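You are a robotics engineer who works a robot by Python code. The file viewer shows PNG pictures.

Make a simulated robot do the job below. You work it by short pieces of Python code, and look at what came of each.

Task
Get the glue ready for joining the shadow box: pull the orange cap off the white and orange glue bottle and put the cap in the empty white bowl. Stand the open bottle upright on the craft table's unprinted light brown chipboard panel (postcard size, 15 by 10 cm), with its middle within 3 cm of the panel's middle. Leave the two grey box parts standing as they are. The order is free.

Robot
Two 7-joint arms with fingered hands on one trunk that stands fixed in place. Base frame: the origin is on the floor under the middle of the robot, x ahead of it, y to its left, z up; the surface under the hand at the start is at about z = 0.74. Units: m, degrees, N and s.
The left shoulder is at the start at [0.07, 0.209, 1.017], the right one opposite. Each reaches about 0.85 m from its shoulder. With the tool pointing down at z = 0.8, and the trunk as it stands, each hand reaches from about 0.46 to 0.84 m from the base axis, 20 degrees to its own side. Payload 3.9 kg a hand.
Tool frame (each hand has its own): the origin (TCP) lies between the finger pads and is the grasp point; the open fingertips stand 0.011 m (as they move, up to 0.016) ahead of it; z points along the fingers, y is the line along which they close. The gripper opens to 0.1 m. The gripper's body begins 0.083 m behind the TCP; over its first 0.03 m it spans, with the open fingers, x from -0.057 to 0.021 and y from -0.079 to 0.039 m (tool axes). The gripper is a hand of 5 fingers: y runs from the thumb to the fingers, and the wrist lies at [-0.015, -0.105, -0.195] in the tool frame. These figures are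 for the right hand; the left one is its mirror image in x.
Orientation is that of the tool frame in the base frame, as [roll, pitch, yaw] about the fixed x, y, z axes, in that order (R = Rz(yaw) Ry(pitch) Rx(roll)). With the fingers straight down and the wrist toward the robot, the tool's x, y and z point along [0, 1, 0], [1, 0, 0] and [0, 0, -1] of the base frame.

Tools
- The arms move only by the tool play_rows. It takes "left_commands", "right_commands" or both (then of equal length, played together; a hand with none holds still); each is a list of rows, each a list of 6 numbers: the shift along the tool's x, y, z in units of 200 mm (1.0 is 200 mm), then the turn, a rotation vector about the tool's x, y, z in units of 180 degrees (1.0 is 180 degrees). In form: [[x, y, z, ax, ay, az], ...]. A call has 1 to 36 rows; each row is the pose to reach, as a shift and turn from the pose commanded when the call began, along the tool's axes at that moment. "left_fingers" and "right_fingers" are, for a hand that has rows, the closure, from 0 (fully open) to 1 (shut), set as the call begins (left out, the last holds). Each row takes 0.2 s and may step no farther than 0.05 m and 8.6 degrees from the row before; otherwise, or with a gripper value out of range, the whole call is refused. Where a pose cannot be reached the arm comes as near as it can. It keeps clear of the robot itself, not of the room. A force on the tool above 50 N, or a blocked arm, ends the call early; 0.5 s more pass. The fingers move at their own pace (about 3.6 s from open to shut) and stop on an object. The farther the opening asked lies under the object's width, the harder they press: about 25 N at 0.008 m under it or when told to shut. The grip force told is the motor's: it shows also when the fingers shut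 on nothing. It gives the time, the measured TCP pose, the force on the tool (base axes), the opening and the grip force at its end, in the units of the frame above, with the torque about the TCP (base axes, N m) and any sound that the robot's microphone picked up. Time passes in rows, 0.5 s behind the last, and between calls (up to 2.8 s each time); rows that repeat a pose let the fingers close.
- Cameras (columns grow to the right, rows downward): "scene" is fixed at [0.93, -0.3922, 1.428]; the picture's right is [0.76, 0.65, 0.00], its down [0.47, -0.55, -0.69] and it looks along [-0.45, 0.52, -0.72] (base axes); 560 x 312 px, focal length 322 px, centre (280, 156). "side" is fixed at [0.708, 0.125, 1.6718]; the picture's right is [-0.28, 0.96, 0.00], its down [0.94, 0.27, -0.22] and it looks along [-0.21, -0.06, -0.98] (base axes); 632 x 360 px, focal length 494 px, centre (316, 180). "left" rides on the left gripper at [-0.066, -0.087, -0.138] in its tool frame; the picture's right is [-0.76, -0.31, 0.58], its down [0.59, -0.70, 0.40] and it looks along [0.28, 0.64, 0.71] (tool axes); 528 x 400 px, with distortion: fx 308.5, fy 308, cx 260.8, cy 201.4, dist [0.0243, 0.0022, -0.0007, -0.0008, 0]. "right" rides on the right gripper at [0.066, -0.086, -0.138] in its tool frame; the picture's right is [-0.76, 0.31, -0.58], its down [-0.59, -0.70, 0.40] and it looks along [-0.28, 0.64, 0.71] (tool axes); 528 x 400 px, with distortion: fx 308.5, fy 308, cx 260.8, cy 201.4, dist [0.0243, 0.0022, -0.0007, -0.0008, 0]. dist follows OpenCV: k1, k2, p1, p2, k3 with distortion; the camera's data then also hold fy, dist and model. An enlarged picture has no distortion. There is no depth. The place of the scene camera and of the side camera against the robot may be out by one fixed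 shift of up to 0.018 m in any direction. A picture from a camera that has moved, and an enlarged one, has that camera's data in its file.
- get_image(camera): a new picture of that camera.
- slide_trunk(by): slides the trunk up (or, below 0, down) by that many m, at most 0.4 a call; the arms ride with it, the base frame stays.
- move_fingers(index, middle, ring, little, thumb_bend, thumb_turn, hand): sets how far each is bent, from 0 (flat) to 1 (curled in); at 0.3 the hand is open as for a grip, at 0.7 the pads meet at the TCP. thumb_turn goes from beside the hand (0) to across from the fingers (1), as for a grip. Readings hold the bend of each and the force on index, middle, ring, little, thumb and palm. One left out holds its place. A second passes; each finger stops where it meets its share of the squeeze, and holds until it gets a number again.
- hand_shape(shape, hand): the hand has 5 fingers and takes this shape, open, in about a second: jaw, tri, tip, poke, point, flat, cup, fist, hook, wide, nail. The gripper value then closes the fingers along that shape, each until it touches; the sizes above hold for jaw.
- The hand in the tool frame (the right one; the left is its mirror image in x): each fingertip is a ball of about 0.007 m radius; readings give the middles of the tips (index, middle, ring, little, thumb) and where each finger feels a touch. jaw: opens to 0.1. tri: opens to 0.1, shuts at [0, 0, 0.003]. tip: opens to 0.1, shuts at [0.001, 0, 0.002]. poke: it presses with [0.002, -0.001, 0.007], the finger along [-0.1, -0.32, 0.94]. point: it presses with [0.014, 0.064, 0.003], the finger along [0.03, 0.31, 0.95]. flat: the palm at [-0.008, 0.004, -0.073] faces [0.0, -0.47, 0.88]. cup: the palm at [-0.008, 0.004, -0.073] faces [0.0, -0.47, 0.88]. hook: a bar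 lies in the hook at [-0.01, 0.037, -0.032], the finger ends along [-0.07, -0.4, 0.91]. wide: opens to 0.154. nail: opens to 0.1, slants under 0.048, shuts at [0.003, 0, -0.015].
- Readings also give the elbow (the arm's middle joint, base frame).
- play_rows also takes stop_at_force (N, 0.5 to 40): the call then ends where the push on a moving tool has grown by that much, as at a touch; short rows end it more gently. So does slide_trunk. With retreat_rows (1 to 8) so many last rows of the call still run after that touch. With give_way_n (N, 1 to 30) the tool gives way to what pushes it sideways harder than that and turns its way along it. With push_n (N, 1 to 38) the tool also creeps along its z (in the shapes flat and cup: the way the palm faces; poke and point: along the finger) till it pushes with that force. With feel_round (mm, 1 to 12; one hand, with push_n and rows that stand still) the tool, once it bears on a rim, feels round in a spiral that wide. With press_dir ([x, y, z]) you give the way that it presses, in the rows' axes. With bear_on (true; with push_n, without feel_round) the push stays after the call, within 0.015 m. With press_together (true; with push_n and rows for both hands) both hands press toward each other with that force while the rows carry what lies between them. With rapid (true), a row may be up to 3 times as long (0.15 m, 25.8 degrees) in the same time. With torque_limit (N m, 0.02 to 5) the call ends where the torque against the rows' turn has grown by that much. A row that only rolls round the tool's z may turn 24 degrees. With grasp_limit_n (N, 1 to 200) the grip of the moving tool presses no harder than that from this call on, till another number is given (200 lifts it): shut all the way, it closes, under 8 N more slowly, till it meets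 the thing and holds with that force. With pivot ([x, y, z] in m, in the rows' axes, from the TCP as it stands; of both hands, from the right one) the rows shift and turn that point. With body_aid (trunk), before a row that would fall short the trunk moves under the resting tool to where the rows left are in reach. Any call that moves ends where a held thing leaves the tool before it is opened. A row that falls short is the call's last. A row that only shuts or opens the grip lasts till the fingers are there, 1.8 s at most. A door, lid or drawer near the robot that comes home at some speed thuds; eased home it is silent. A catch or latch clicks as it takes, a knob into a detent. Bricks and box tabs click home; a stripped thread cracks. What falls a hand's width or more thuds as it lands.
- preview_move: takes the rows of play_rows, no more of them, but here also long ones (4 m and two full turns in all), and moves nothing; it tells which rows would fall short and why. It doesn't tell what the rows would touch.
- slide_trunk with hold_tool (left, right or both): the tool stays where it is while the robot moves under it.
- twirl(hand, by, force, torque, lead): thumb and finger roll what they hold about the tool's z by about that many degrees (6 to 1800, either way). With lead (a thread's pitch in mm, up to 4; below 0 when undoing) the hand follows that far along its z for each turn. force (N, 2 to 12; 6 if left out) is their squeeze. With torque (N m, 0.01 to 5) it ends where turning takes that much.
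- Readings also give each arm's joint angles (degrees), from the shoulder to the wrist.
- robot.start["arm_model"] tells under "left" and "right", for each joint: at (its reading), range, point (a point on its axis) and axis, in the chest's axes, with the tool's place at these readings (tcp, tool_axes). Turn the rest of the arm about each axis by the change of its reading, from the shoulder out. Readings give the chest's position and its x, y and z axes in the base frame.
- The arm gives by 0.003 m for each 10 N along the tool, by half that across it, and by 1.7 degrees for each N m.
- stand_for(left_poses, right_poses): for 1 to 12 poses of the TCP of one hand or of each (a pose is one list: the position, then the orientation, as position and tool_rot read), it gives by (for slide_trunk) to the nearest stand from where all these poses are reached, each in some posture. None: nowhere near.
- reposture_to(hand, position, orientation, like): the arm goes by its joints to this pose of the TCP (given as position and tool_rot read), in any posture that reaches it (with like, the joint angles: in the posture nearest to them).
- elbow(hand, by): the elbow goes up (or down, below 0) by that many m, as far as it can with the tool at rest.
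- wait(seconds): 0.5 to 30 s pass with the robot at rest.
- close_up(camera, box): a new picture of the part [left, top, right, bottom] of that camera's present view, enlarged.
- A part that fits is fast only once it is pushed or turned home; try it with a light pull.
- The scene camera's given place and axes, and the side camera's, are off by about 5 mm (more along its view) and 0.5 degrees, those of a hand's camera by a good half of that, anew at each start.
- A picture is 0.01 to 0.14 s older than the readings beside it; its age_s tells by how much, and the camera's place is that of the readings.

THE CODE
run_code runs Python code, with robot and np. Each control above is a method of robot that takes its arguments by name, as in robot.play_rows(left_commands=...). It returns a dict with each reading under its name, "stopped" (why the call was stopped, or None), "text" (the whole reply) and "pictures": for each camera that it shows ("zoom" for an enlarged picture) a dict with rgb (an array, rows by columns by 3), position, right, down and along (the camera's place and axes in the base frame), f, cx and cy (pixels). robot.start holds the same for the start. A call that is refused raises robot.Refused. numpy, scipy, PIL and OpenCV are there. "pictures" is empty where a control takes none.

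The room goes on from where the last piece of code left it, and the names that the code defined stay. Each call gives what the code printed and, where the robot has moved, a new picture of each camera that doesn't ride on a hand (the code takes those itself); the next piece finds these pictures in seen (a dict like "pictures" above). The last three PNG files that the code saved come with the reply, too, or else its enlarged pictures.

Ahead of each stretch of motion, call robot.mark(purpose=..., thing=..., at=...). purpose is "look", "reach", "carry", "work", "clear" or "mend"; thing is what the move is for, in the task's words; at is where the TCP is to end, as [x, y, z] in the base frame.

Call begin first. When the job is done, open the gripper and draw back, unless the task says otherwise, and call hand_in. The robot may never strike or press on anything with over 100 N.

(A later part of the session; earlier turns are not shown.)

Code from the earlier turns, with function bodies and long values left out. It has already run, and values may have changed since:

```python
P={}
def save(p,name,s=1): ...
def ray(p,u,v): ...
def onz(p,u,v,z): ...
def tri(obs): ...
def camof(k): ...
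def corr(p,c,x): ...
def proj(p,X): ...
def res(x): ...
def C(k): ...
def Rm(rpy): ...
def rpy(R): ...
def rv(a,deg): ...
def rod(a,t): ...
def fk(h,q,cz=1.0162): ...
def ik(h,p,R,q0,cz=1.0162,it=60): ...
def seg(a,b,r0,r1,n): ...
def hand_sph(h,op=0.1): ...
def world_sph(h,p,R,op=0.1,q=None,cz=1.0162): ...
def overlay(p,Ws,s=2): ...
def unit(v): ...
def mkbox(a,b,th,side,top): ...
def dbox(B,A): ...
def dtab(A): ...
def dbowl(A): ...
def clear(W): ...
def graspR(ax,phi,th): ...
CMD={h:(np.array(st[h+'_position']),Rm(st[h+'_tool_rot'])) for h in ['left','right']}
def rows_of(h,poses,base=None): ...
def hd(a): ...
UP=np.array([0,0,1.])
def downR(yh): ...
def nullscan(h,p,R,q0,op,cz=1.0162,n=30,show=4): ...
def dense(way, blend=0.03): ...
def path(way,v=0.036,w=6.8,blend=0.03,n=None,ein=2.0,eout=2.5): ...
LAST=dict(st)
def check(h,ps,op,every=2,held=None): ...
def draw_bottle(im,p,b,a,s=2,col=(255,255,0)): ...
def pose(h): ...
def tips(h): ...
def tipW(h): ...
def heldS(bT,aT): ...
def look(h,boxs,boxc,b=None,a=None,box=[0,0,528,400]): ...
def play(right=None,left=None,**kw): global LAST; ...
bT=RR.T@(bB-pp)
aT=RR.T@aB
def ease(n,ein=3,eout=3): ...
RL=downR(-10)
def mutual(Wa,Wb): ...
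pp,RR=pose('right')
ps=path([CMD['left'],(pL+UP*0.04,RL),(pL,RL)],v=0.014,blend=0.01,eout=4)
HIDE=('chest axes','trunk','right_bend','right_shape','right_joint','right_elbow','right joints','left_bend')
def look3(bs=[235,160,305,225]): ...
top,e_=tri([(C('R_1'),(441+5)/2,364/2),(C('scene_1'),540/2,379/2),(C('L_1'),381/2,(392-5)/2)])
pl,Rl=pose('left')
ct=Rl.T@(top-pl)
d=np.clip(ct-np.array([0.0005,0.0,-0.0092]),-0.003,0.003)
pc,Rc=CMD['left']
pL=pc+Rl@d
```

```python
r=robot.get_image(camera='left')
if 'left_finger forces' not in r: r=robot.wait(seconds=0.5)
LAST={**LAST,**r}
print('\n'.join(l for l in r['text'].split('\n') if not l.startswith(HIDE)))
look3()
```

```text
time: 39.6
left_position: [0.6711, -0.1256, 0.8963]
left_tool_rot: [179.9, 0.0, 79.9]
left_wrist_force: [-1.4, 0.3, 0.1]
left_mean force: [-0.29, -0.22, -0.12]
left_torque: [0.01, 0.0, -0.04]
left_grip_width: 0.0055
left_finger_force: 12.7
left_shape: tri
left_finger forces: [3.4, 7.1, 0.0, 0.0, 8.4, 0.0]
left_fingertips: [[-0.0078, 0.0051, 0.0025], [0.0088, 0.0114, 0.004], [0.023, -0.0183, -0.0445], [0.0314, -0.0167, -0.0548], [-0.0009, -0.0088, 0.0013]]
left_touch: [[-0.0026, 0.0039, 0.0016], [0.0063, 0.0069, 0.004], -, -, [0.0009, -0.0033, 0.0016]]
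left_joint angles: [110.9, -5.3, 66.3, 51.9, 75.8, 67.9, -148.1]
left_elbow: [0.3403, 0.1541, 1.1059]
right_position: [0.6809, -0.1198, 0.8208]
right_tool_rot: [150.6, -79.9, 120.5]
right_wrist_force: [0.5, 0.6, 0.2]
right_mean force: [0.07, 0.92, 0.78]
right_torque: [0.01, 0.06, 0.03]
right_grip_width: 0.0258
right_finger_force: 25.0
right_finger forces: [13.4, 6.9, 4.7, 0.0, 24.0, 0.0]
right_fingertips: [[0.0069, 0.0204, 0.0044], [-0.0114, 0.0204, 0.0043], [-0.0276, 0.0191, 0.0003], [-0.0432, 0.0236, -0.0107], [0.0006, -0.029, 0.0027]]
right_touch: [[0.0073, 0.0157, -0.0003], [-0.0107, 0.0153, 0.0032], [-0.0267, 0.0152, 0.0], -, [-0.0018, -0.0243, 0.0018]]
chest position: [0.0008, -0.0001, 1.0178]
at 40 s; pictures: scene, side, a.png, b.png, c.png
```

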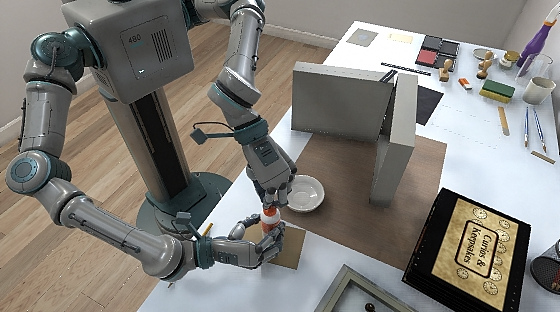

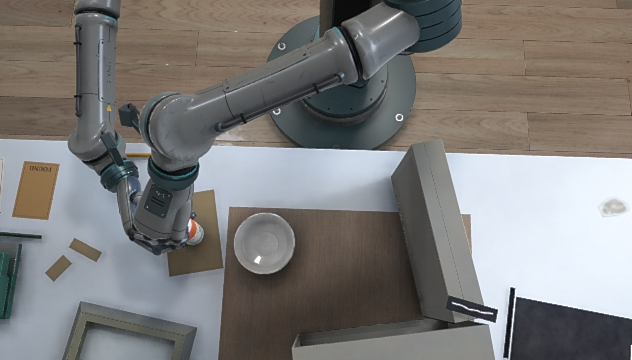

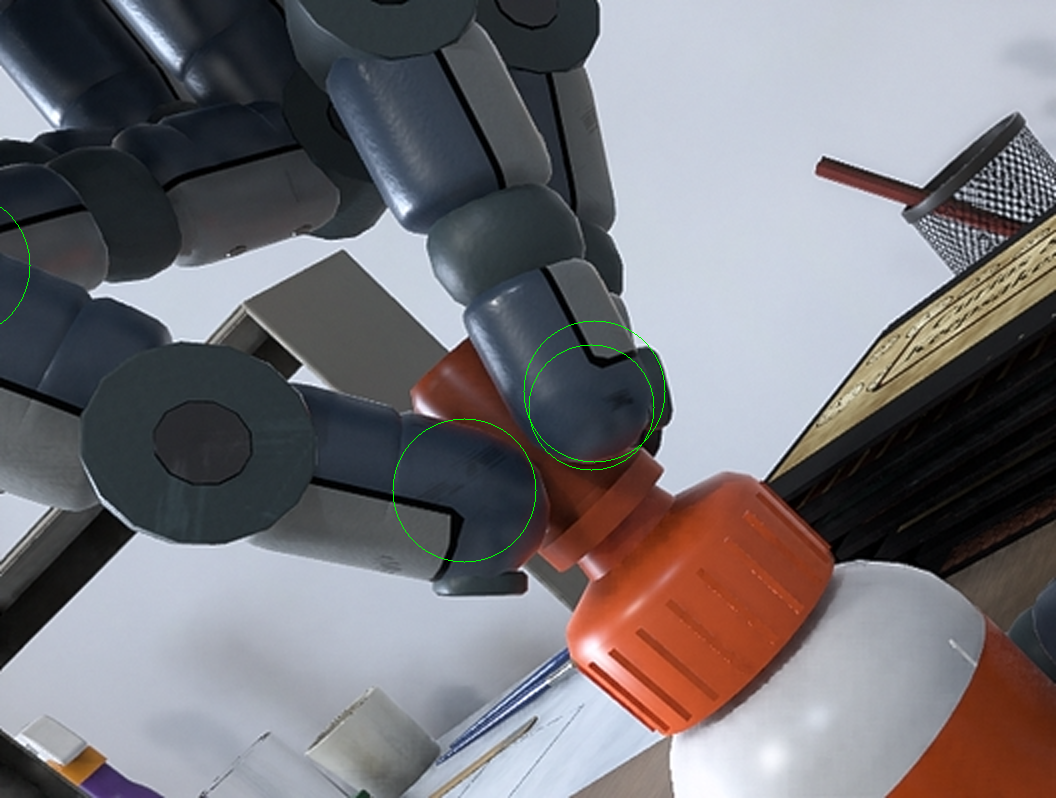

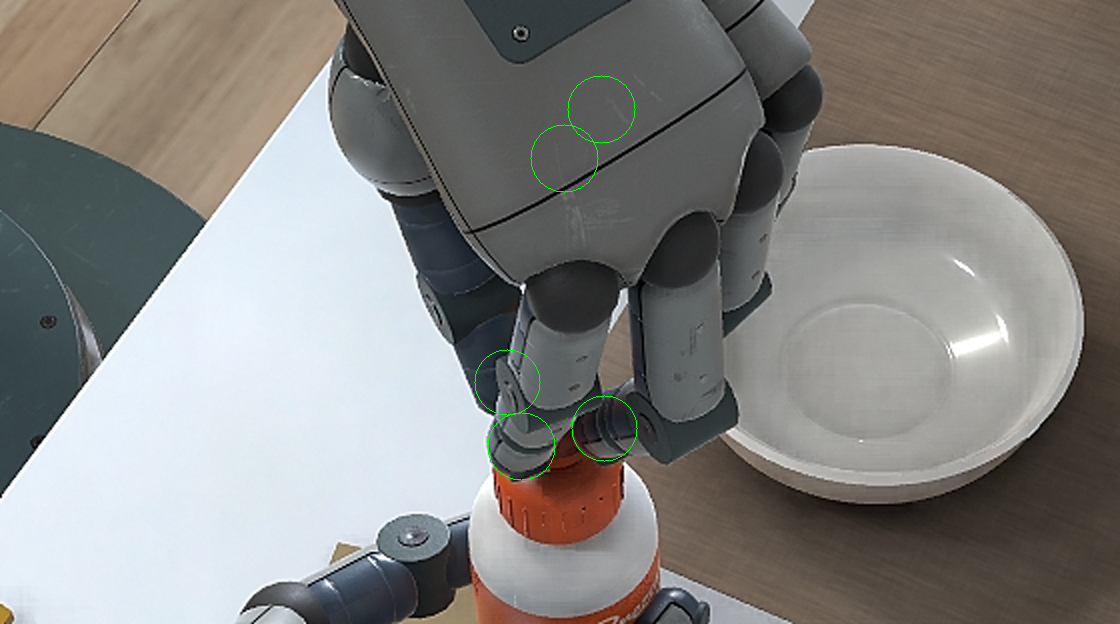

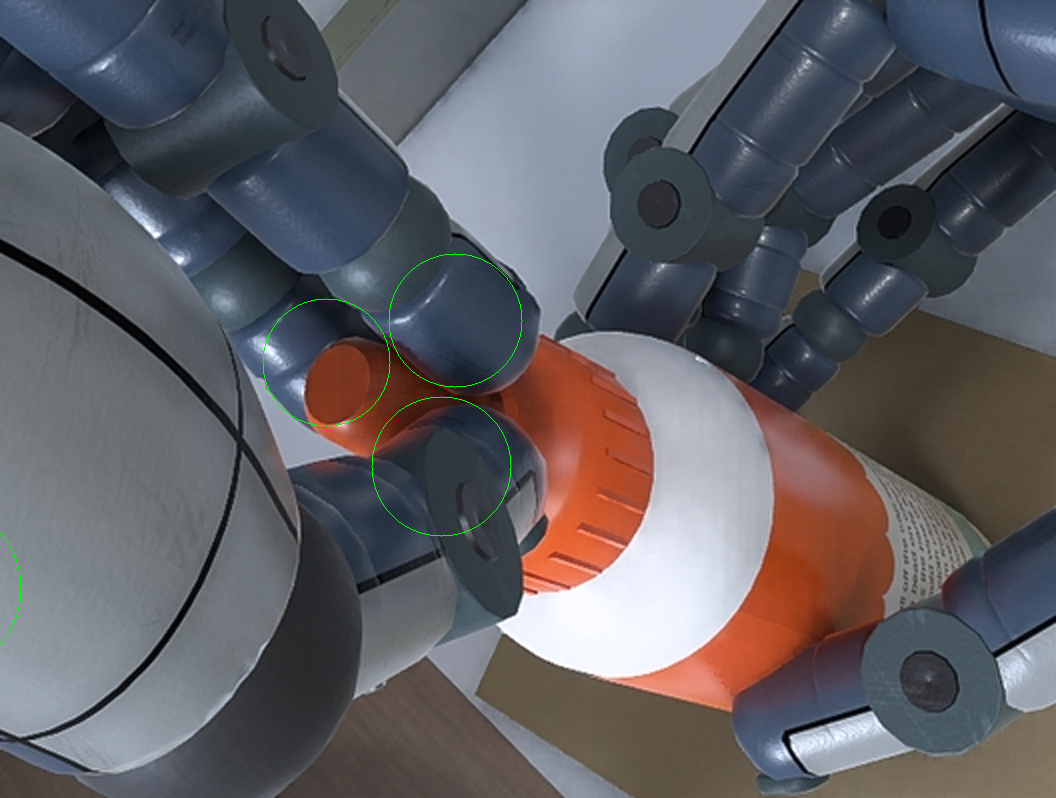

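```python
pc,Rc=CMD['left']
robot.mark(purpose='work',thing='orange cap',at=[float(v) for v in pc+UP*0.04])
r=play(left=[(pc+UP*d,Rc) for d in [0.0005,0.0015,0.003,0.0045,0.006]])
look3()
```

```text
left err mm [-1.1  0.5  2. ] deg [-0.12 -0.08 -0.1 ]
stopped None
time: 41.1
left_position: [0.6725, -0.1245, 0.9018]
left_tool_rot: [179.9, 0.1, 79.9]
left_wrist_force: [-1.3, 0.1, 0.7]
left_torque: [0.0, 0.06, -0.01]
left_grip_width: 0.0
left_finger_force: 12.0
left_shape: tri
left_finger forces: [0.0, 10.0, 0.0, 0.0, 17.7, 0.0]
left_fingertips: [[-0.0078, 0.0007, -0.0003], [0.0143, 0.0072, 0.0037], [0.0236, -0.0188, -0.0552], [0.0318, -0.0171, -0.0628], [-0.0045, -0.0032, 0.0015]]
left_touch: [-, [0.0098, 0.0061, 0.003], -, -, [-0.003, -0.0002, 0.0006]]
left_joint angles: [111.4, -5.3, 66.6, 51.4, 76.1, 68.5, -149.0]
left_elbow: [0.3378, 0.1555, 1.1107]
right_position: [0.6804, -0.1201, 0.8192]
right_tool_rot: [150.9, -80.1, 120.3]
right_wrist_force: [1.4, 0.1, -0.5]
right_torque: [-0.01, 0.17, 0.01]
right_grip_width: 0.0258
right_finger_force: 25.6
right_finger forces: [14.5, 6.5, 3.7, 0.1, 22.8, 0.0]
right_fingertips: [[0.0069, 0.0204, 0.0044], [-0.0114, 0.0204, 0.0043], [-0.0278, 0.0196, -0.0002], [-0.0432, 0.0236, -0.0107], [0.0011, -0.0276, 0.0024]]
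right_touch: [[0.0068, 0.0173, -0.0009], [-0.0112, 0.0156, 0.0027], [-0.0273, 0.0145, 0.0004], -, [0.0003, -0.0239, 0.0025]]
left joints allow a turn about the tool's z of: [20.0, -30.0]
chest position: [0.0007, -0.0001, 1.0178]
heard: pop
at 41 s; pictures: scene, side, a.png, b.png, c.png
```

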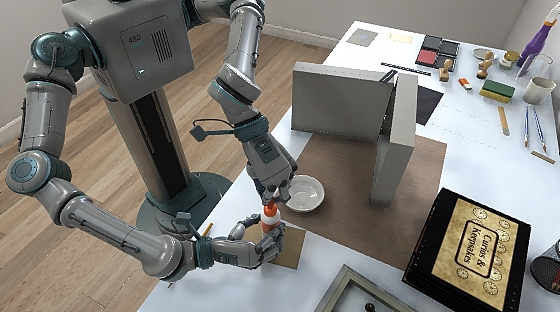

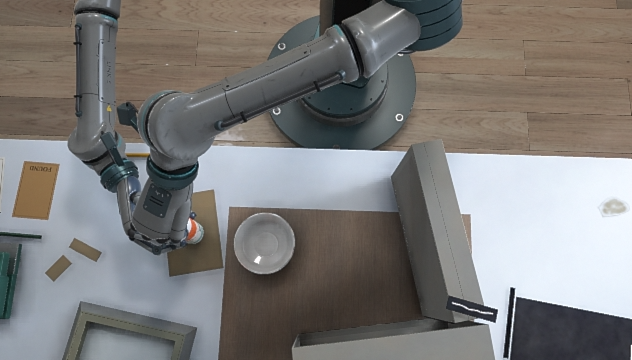

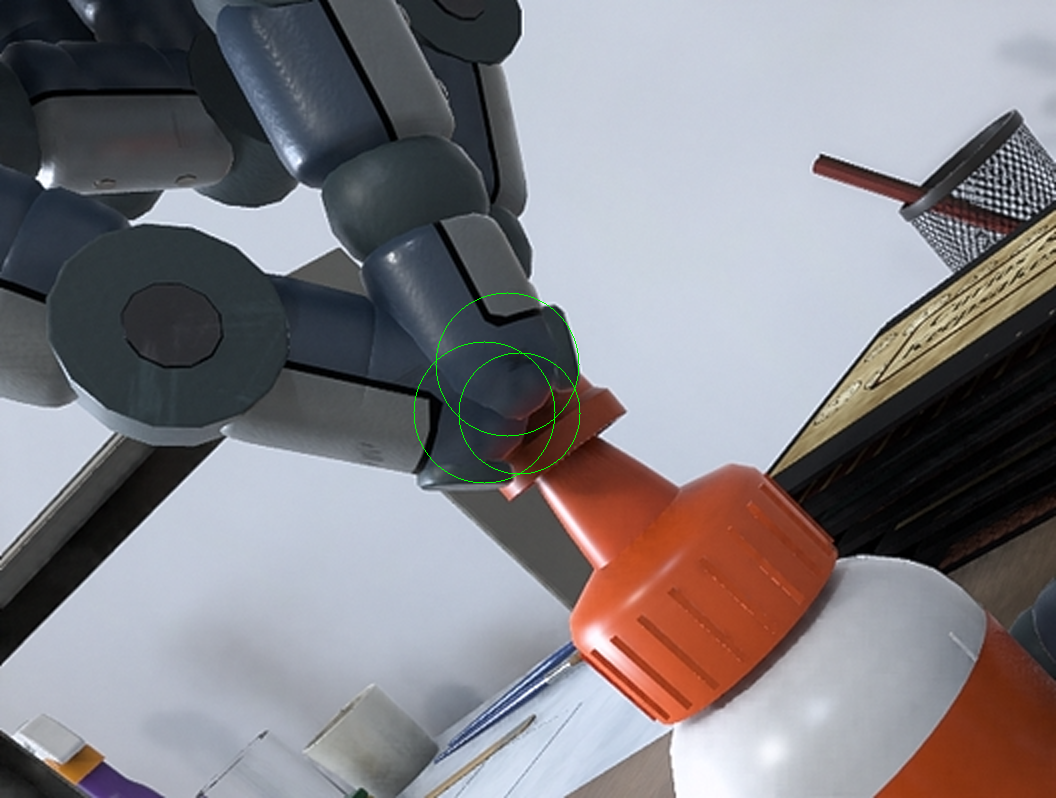

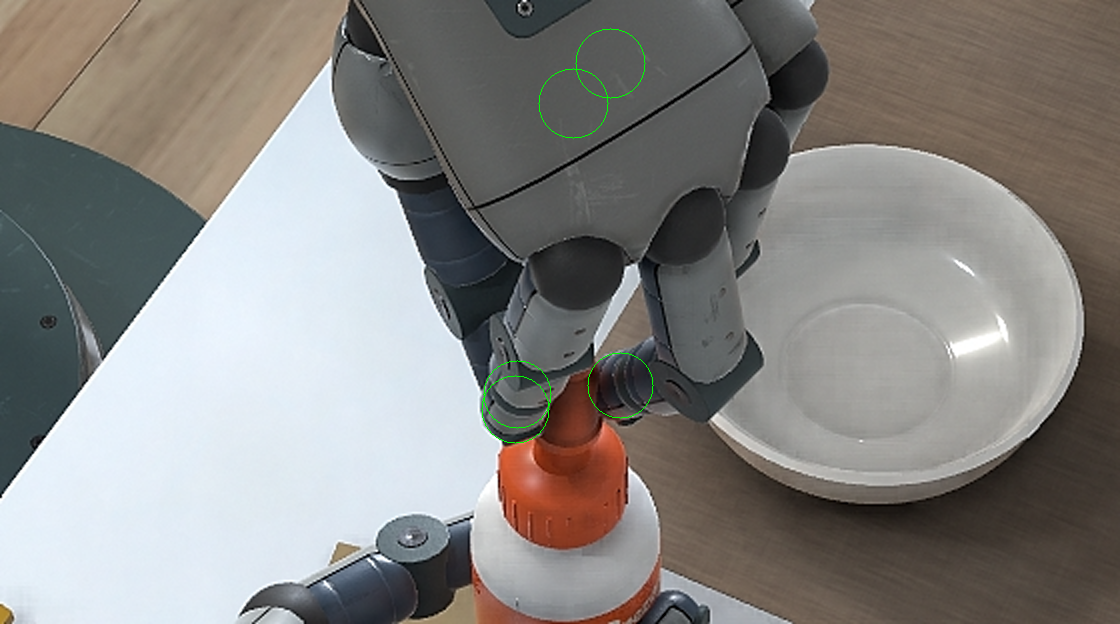

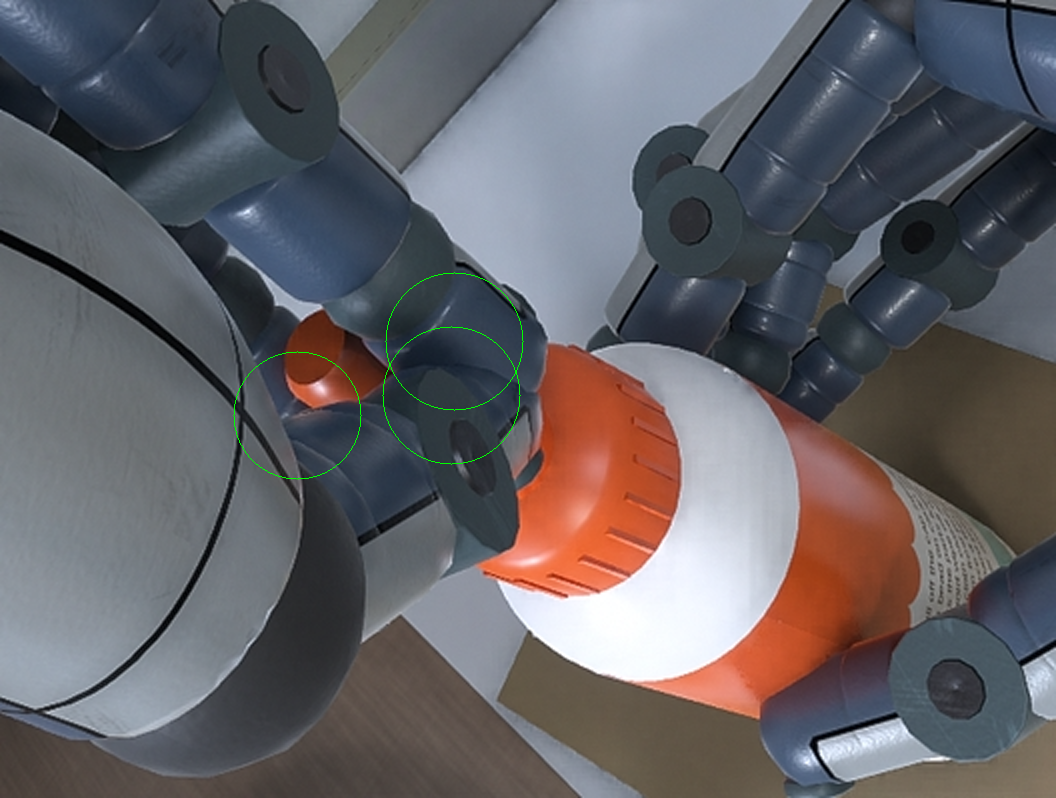

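```python
look3(bs=[245,178,300,222])
for k,f in [('R_1','a.png'),('scene_1','b.png'),('L_1','c.png')]: save(P[k],f,2)
```

```text
at 41 s; pictures: a.png, b.png, c.png
```

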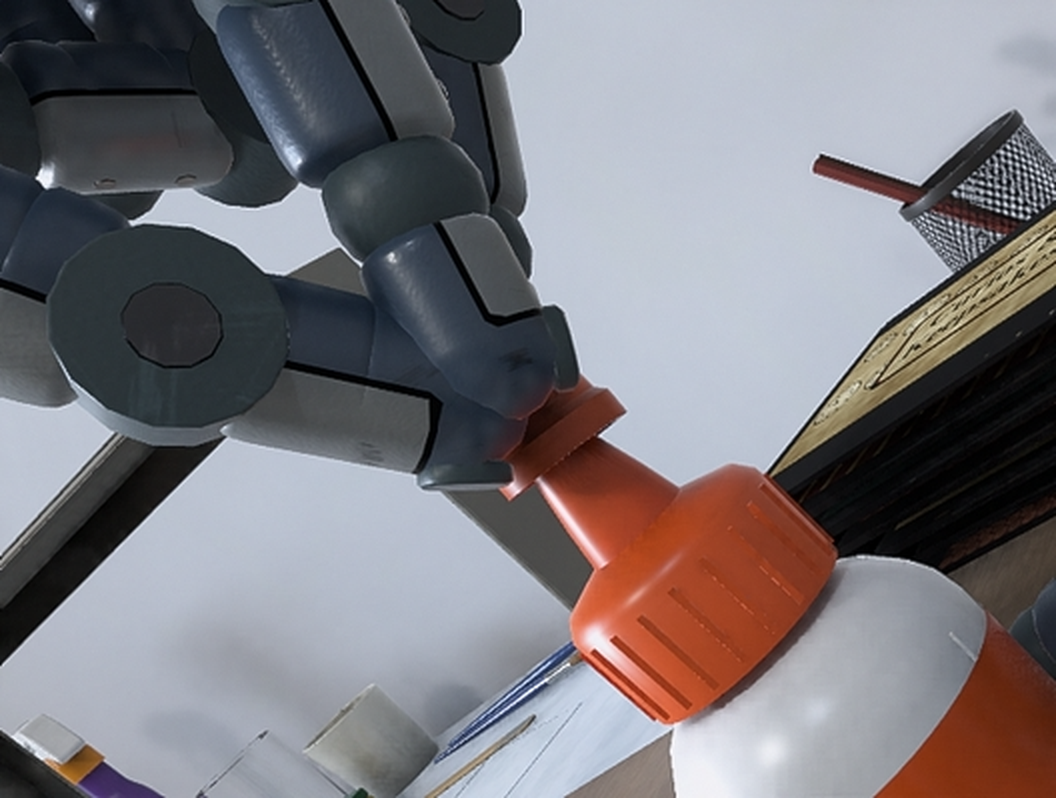

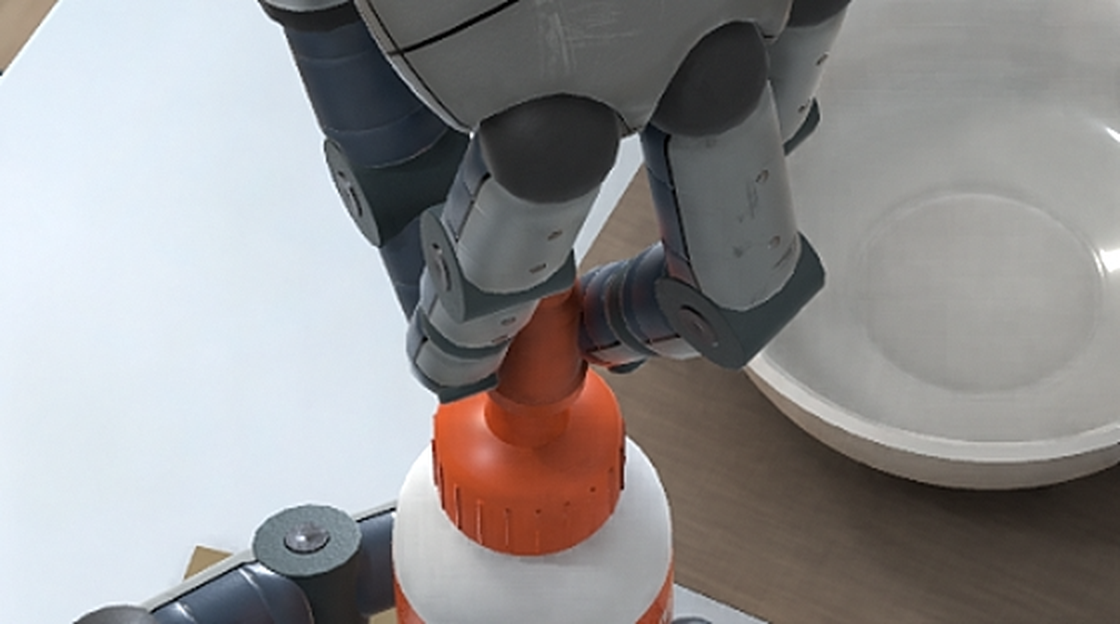

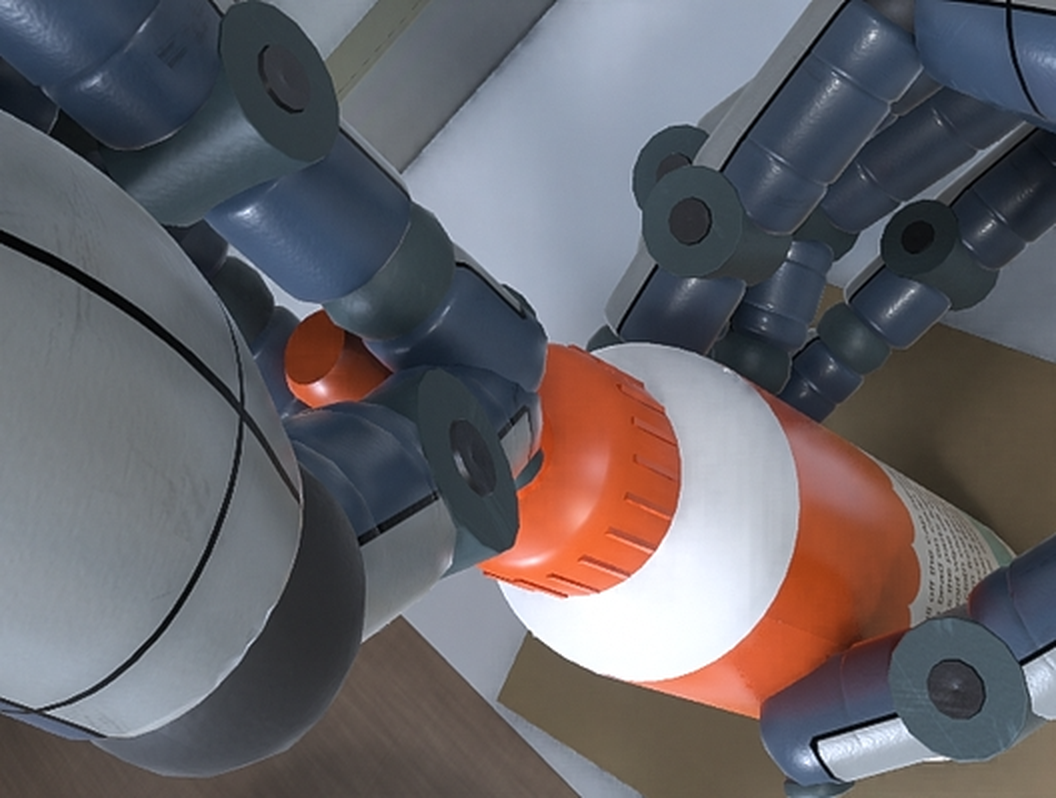

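```python
pc,Rc=CMD['left']
r=play(left=[(pc+UP*d+np.array([-0.5*d,0,0]),Rc) for d in [0.0005,0.001,0.0018,0.0026,0.003]],grasp_limit_n=6)
look3(bs=[245,178,300,222])
```

```text
left err mm [-1.   0.2  0.6] deg [-0.02 -0.1  -0.1 ]
stopped None
time: 42.6
left_position: [0.6711, -0.1248, 0.9034]
left_tool_rot: [179.9, 0.0, 79.9]
left_wrist_force: [-1.6, 0.8, 0.1]
left_torque: [0.01, 0.0, -0.02]
left_grip_width: 0.0
left_finger_force: 4.1
left_shape: tri
left_finger forces: [9.3, 8.8, 0.0, 0.0, 0.0, 0.0]
left_fingertips: [[-0.0075, -0.0015, -0.0012], [0.0088, 0.0129, 0.0062], [0.0229, -0.0188, -0.0529], [0.0316, -0.0168, -0.0606], [0.0009, -0.0059, 0.0023]]
left_touch: [[-0.0046, 0.0022, 0.0029], [0.006, 0.0099, 0.0047], -, -, -]
left_joint angles: [111.6, -5.5, 66.7, 51.4, 76.2, 68.8, -149.1]
left_elbow: [0.3374, 0.1506, 1.1126]
right_position: [0.6806, -0.1206, 0.8196]
right_tool_rot: [151.4, -79.8, 120.3]
right_wrist_force: [1.8, 0.7, -1.0]
right_torque: [0.04, 0.1, 0.02]
right_grip_width: 0.0281
right_finger_force: 25.2
right_finger forces: [13.5, 6.7, 4.5, 0.0, 24.0, 0.0]
right_fingertips: [[0.0061, 0.0199, 0.0041], [-0.0114, 0.0204, 0.0043], [-0.0278, 0.0196, -0.0002], [-0.0432, 0.0236, -0.0107], [-0.0001, -0.0277, 0.0034]]
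right_touch: [[0.0073, 0.0174, -0.0012], [-0.0114, 0.0148, 0.0021], [-0.0271, 0.0143, -0.0001], -, [0.0001, -0.0237, 0.0007]]
left joints allow a turn about the tool's z of: [20.0, -30.0]
chest position: [0.0009, -0.0001, 1.0178]
at 43 s; pictures: scene, side, a.png, b.png, c.png
```

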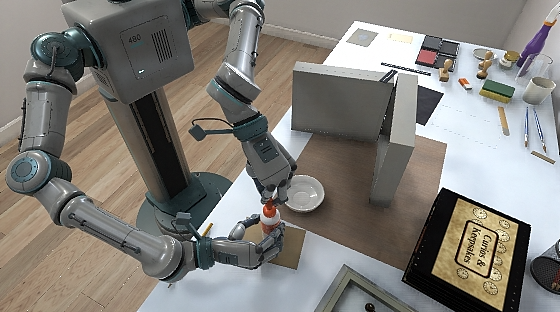

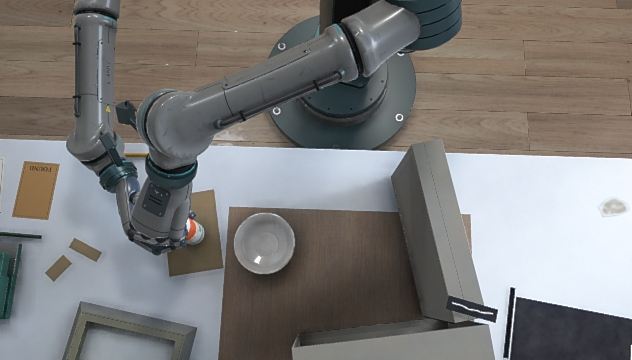

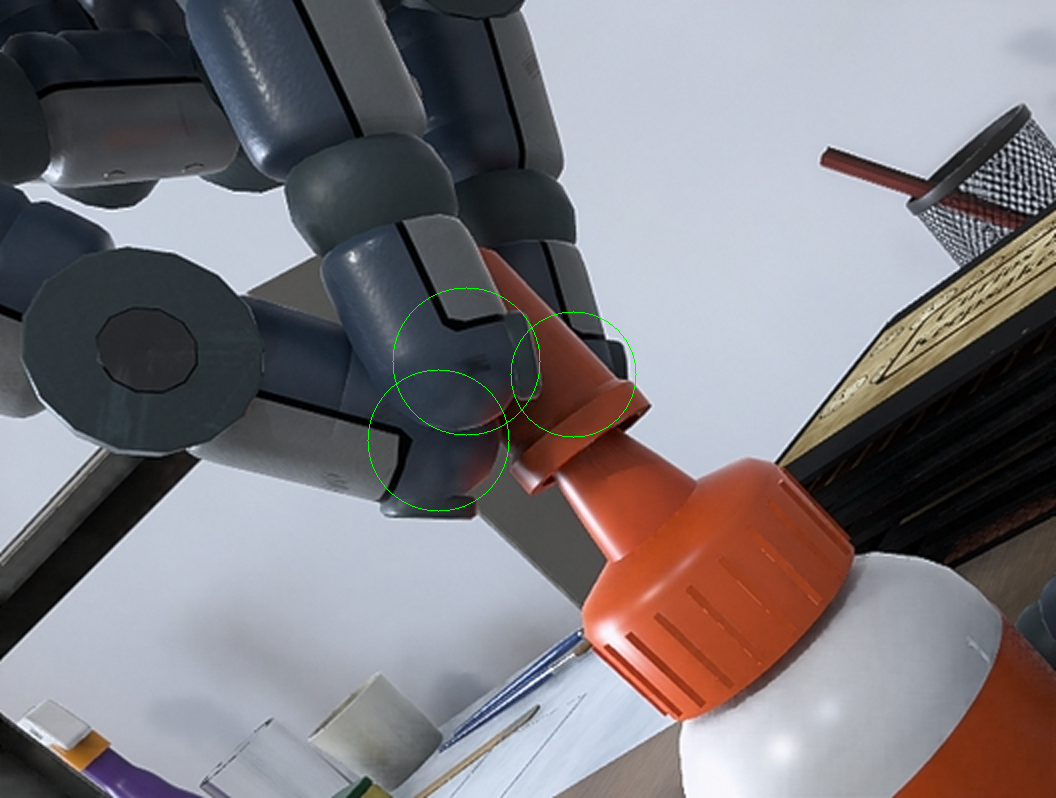

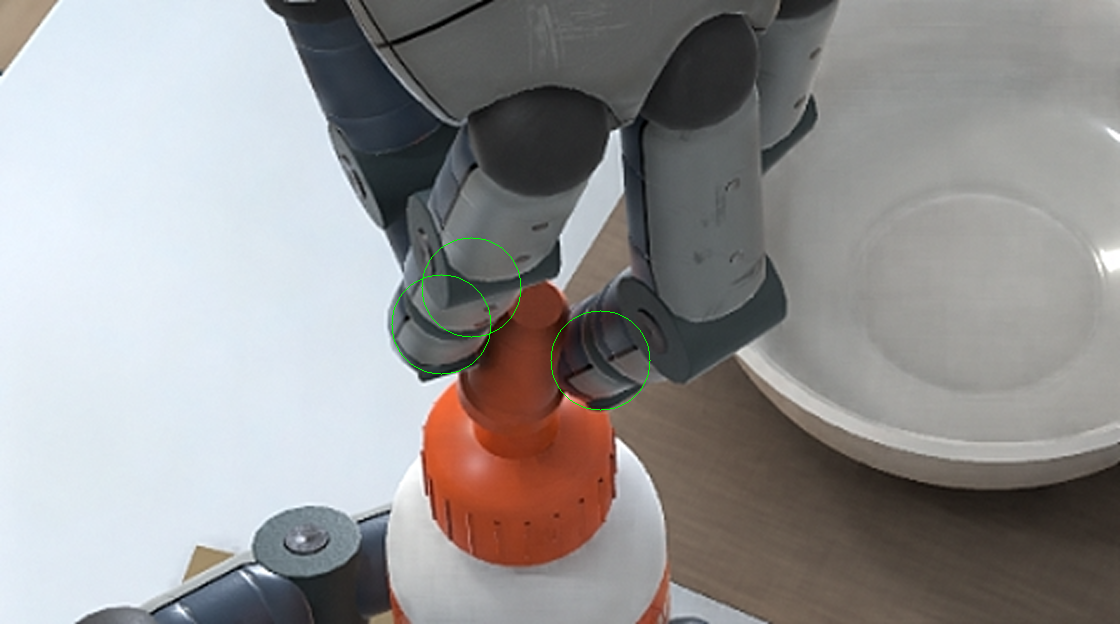

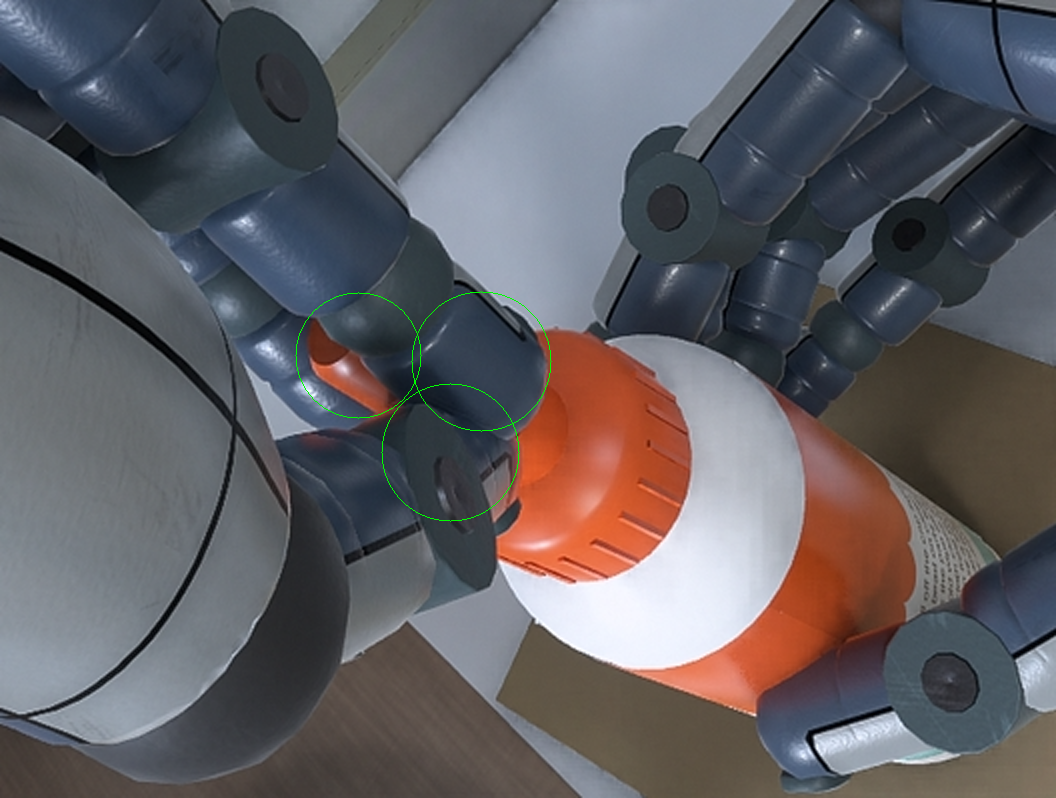

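```python
pc,Rc=CMD['left']
tg=pL+Rc@np.array([0.0,0.0,0.0])
robot.mark(purpose='mend',thing='orange cap',at=[float(v) for v in tg])
sx=Rc@np.array([-0.0015,0,0])
ps=[(pc+(tg-pc)*u+sx*k,Rc) for u,k in [(0.2,0.7),(0.45,1),(0.65,1),(0.85,0.5),(1,0)]]
r=play(left=ps,left_fingers=0.76)
look3(bs=[245,178,300,222])
```

```text
left err mm [-0.8 -1.1  1.1] deg [-0.02 -0.1  -0.1 ]
stopped None
time: 44.1
left_position: [0.6728, -0.1261, 0.8949]
left_tool_rot: [179.9, 0.0, 79.9]
left_wrist_force: [-0.7, 1.0, -0.6]
left_torque: [0.02, 0.03, 0.03]
left_grip_width: 0.0218
left_finger_force: 0.0
left_shape: tri
left_finger forces: [0.1, 0.0, 0.1, 0.0, 0.0, 0.0]
left_fingertips: [[-0.0089, 0.0186, 0.0044], [0.0087, 0.019, 0.0035], [0.0238, -0.0165, -0.0411], [0.0328, -0.0153, -0.0495], [-0.0002, -0.0196, 0.0035]]
left_joint angles: [110.6, -5.7, 66.3, 51.2, 75.8, 67.9, -148.4]
left_elbow: [0.3406, 0.1497, 1.1061]
right_position: [0.6803, -0.1204, 0.8198]
right_tool_rot: [151.2, -79.6, 120.5]
right_wrist_force: [-0.4, 0.6, 0.1]
right_torque: [0.01, 0.02, 0.03]
right_grip_width: 0.0276
right_finger_force: 25.0
right_finger forces: [13.0, 6.8, 4.9, 0.1, 25.2, 0.0]
right_fingertips: [[0.0058, 0.0196, 0.0042], [-0.0114, 0.0204, 0.0043], [-0.0278, 0.0196, -0.0002], [-0.0432, 0.0236, -0.0107], [-0.0001, -0.0277, 0.0034]]
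right_touch: [[0.0058, 0.016, -0.001], [-0.0122, 0.0143, 0.0016], [-0.0266, 0.0142, -0.0006], -, [-0.001, -0.0247, 0.002]]
left joints allow a turn about the tool's z of: [20.0, -30.0]
chest position: [0.0007, -0.0001, 1.0178]
at 44 s; pictures: scene, side, a.png, b.png, c.png
```

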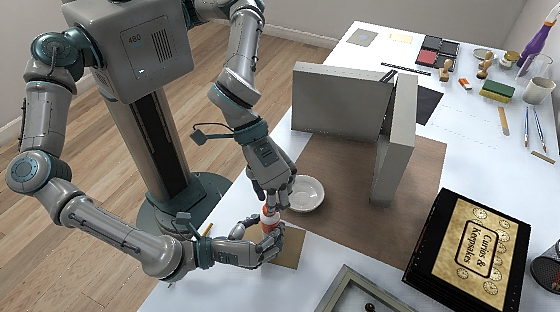

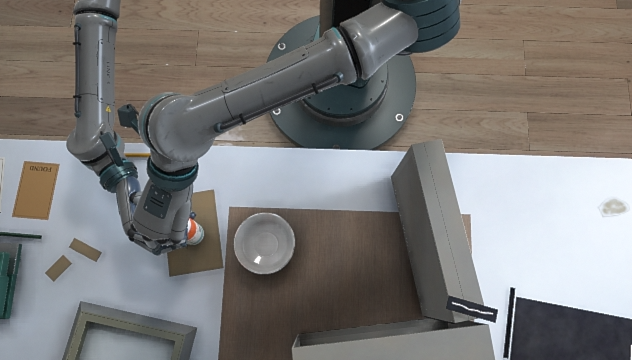

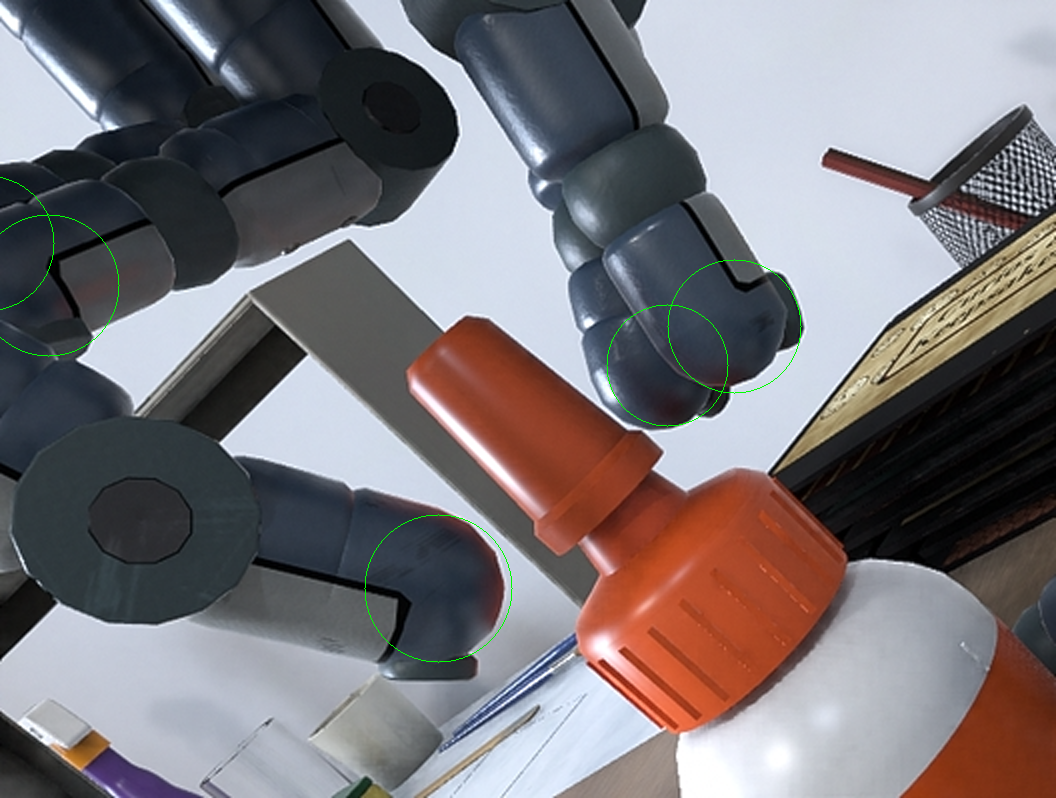

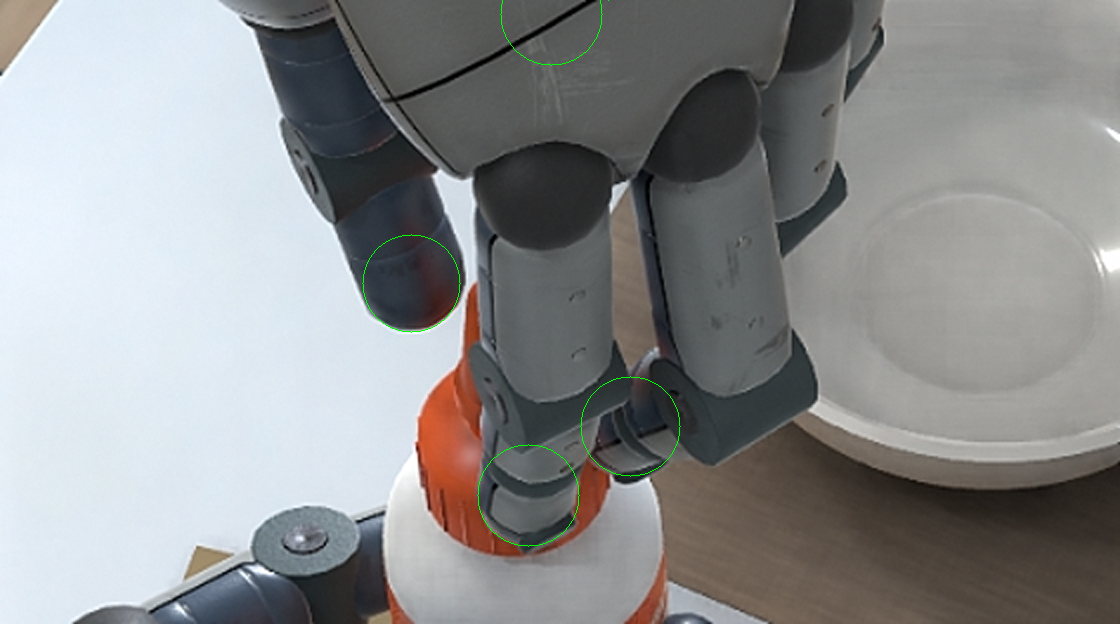

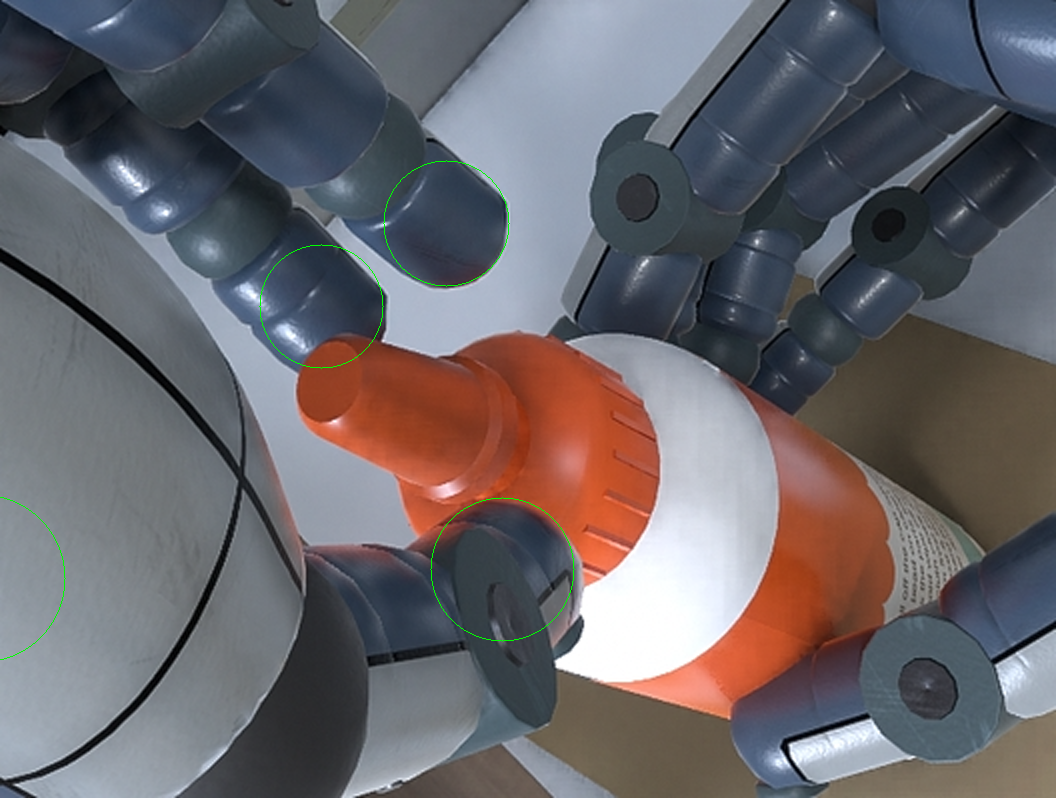

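```python
top,e_=tri([(C('R_1'),(439+4)/2,344/2),(C('L_1'),330/2,(382-3)/2)]);pl,Rl=pose('left')
lip,e2=tri([(C('R_1'),(610+4)/2,504/2),(C('L_1'),464/2,(430-3)/2)])
ct=Rl.T@(top-pl);cl=Rl.T@(lip-pl);print(top,e_,ct,lip,e2,cl)
cm=ct*0.45+cl*0.55
d=np.clip(cm-np.array([-0.0003,0.001,0.003]),-0.004,0.004);print(d)
pc,Rc=CMD['left'];pL=pc+Rl@d
r=play(left=[(pc+Rl@d*0.6,Rc),(pL,Rc)]+[(pL,Rc)]*7,left_fingers=0.96,grasp_limit_n=5)
look3(bs=[245,178,300,222])
```

```text
[ 0.6721 -0.124   0.9077] [0.0001, 0.0001] [ 0.0019 -0.0011 -0.0128] [ 0.6721 -0.1254  0.8855] [0.0001, 0.0001] [ 0.0006 -0.0008  0.0094]
[ 0.0015 -0.0019 -0.0036]
left err mm [-0.2  0.5 -0.2] deg [-0.02 -0.1  -0.1 ]
stopped None
time: 46.4
left_position: [0.6718, -0.1227, 0.8972]
left_tool_rot: [179.9, 0.0, 79.9]
left_wrist_force: [1.0, 0.5, -0.1]
left_mean force: [0.42, -0.13, 0.28]
left_torque: [-0.01, -0.02, 0.02]
left_grip_width: 0.0096
left_finger_force: 4.7
left_shape: tri
left_finger forces: [1.8, 2.5, 0.0, 0.0, 3.1, 0.0]
left_fingertips: [[-0.0072, 0.012, 0.0033], [0.0089, 0.007, 0.0037], [0.0231, -0.0191, -0.0508], [0.0315, -0.0175, -0.0578], [0.0002, -0.0102, 0.0018]]
left_touch: [[-0.0046, 0.0083, 0.0041], [0.0039, 0.0053, 0.0035], -, -, [-0.0015, -0.0038, 0.0024]]
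left_joint angles: [111.4, -4.7, 66.4, 52.8, 75.8, 68.1, -148.0]
left_elbow: [0.3394, 0.1562, 1.1104]
right_position: [0.6802, -0.1203, 0.8199]
right_tool_rot: [150.4, -79.5, 121.1]
right_wrist_force: [-1.0, -0.1, 0.1]
right_mean force: [-0.74, 0.13, 0.42]
right_torque: [-0.04, 0.03, 0.0]
right_grip_width: 0.0276
right_finger_force: 24.9
right_finger forces: [12.5, 6.5, 4.9, 0.0, 25.1, 0.0]
right_fingertips: [[0.0058, 0.0196, 0.0042], [-0.0114, 0.0204, 0.0043], [-0.0278, 0.0196, -0.0002], [-0.0432, 0.0236, -0.0107], [-0.0003, -0.0291, 0.0029]]
right_touch: [[0.007, 0.0164, -0.0003], [-0.0104, 0.0145, 0.0025], [-0.0269, 0.0151, 0.0004], -, [-0.0017, -0.0237, 0.0022]]
left joints allow a turn about the tool's z of: [20.0, -30.0]
chest position: [0.0006, -0.0001, 1.0178]
at 46 s; pictures: scene, side, a.png, b.png, c.png
```

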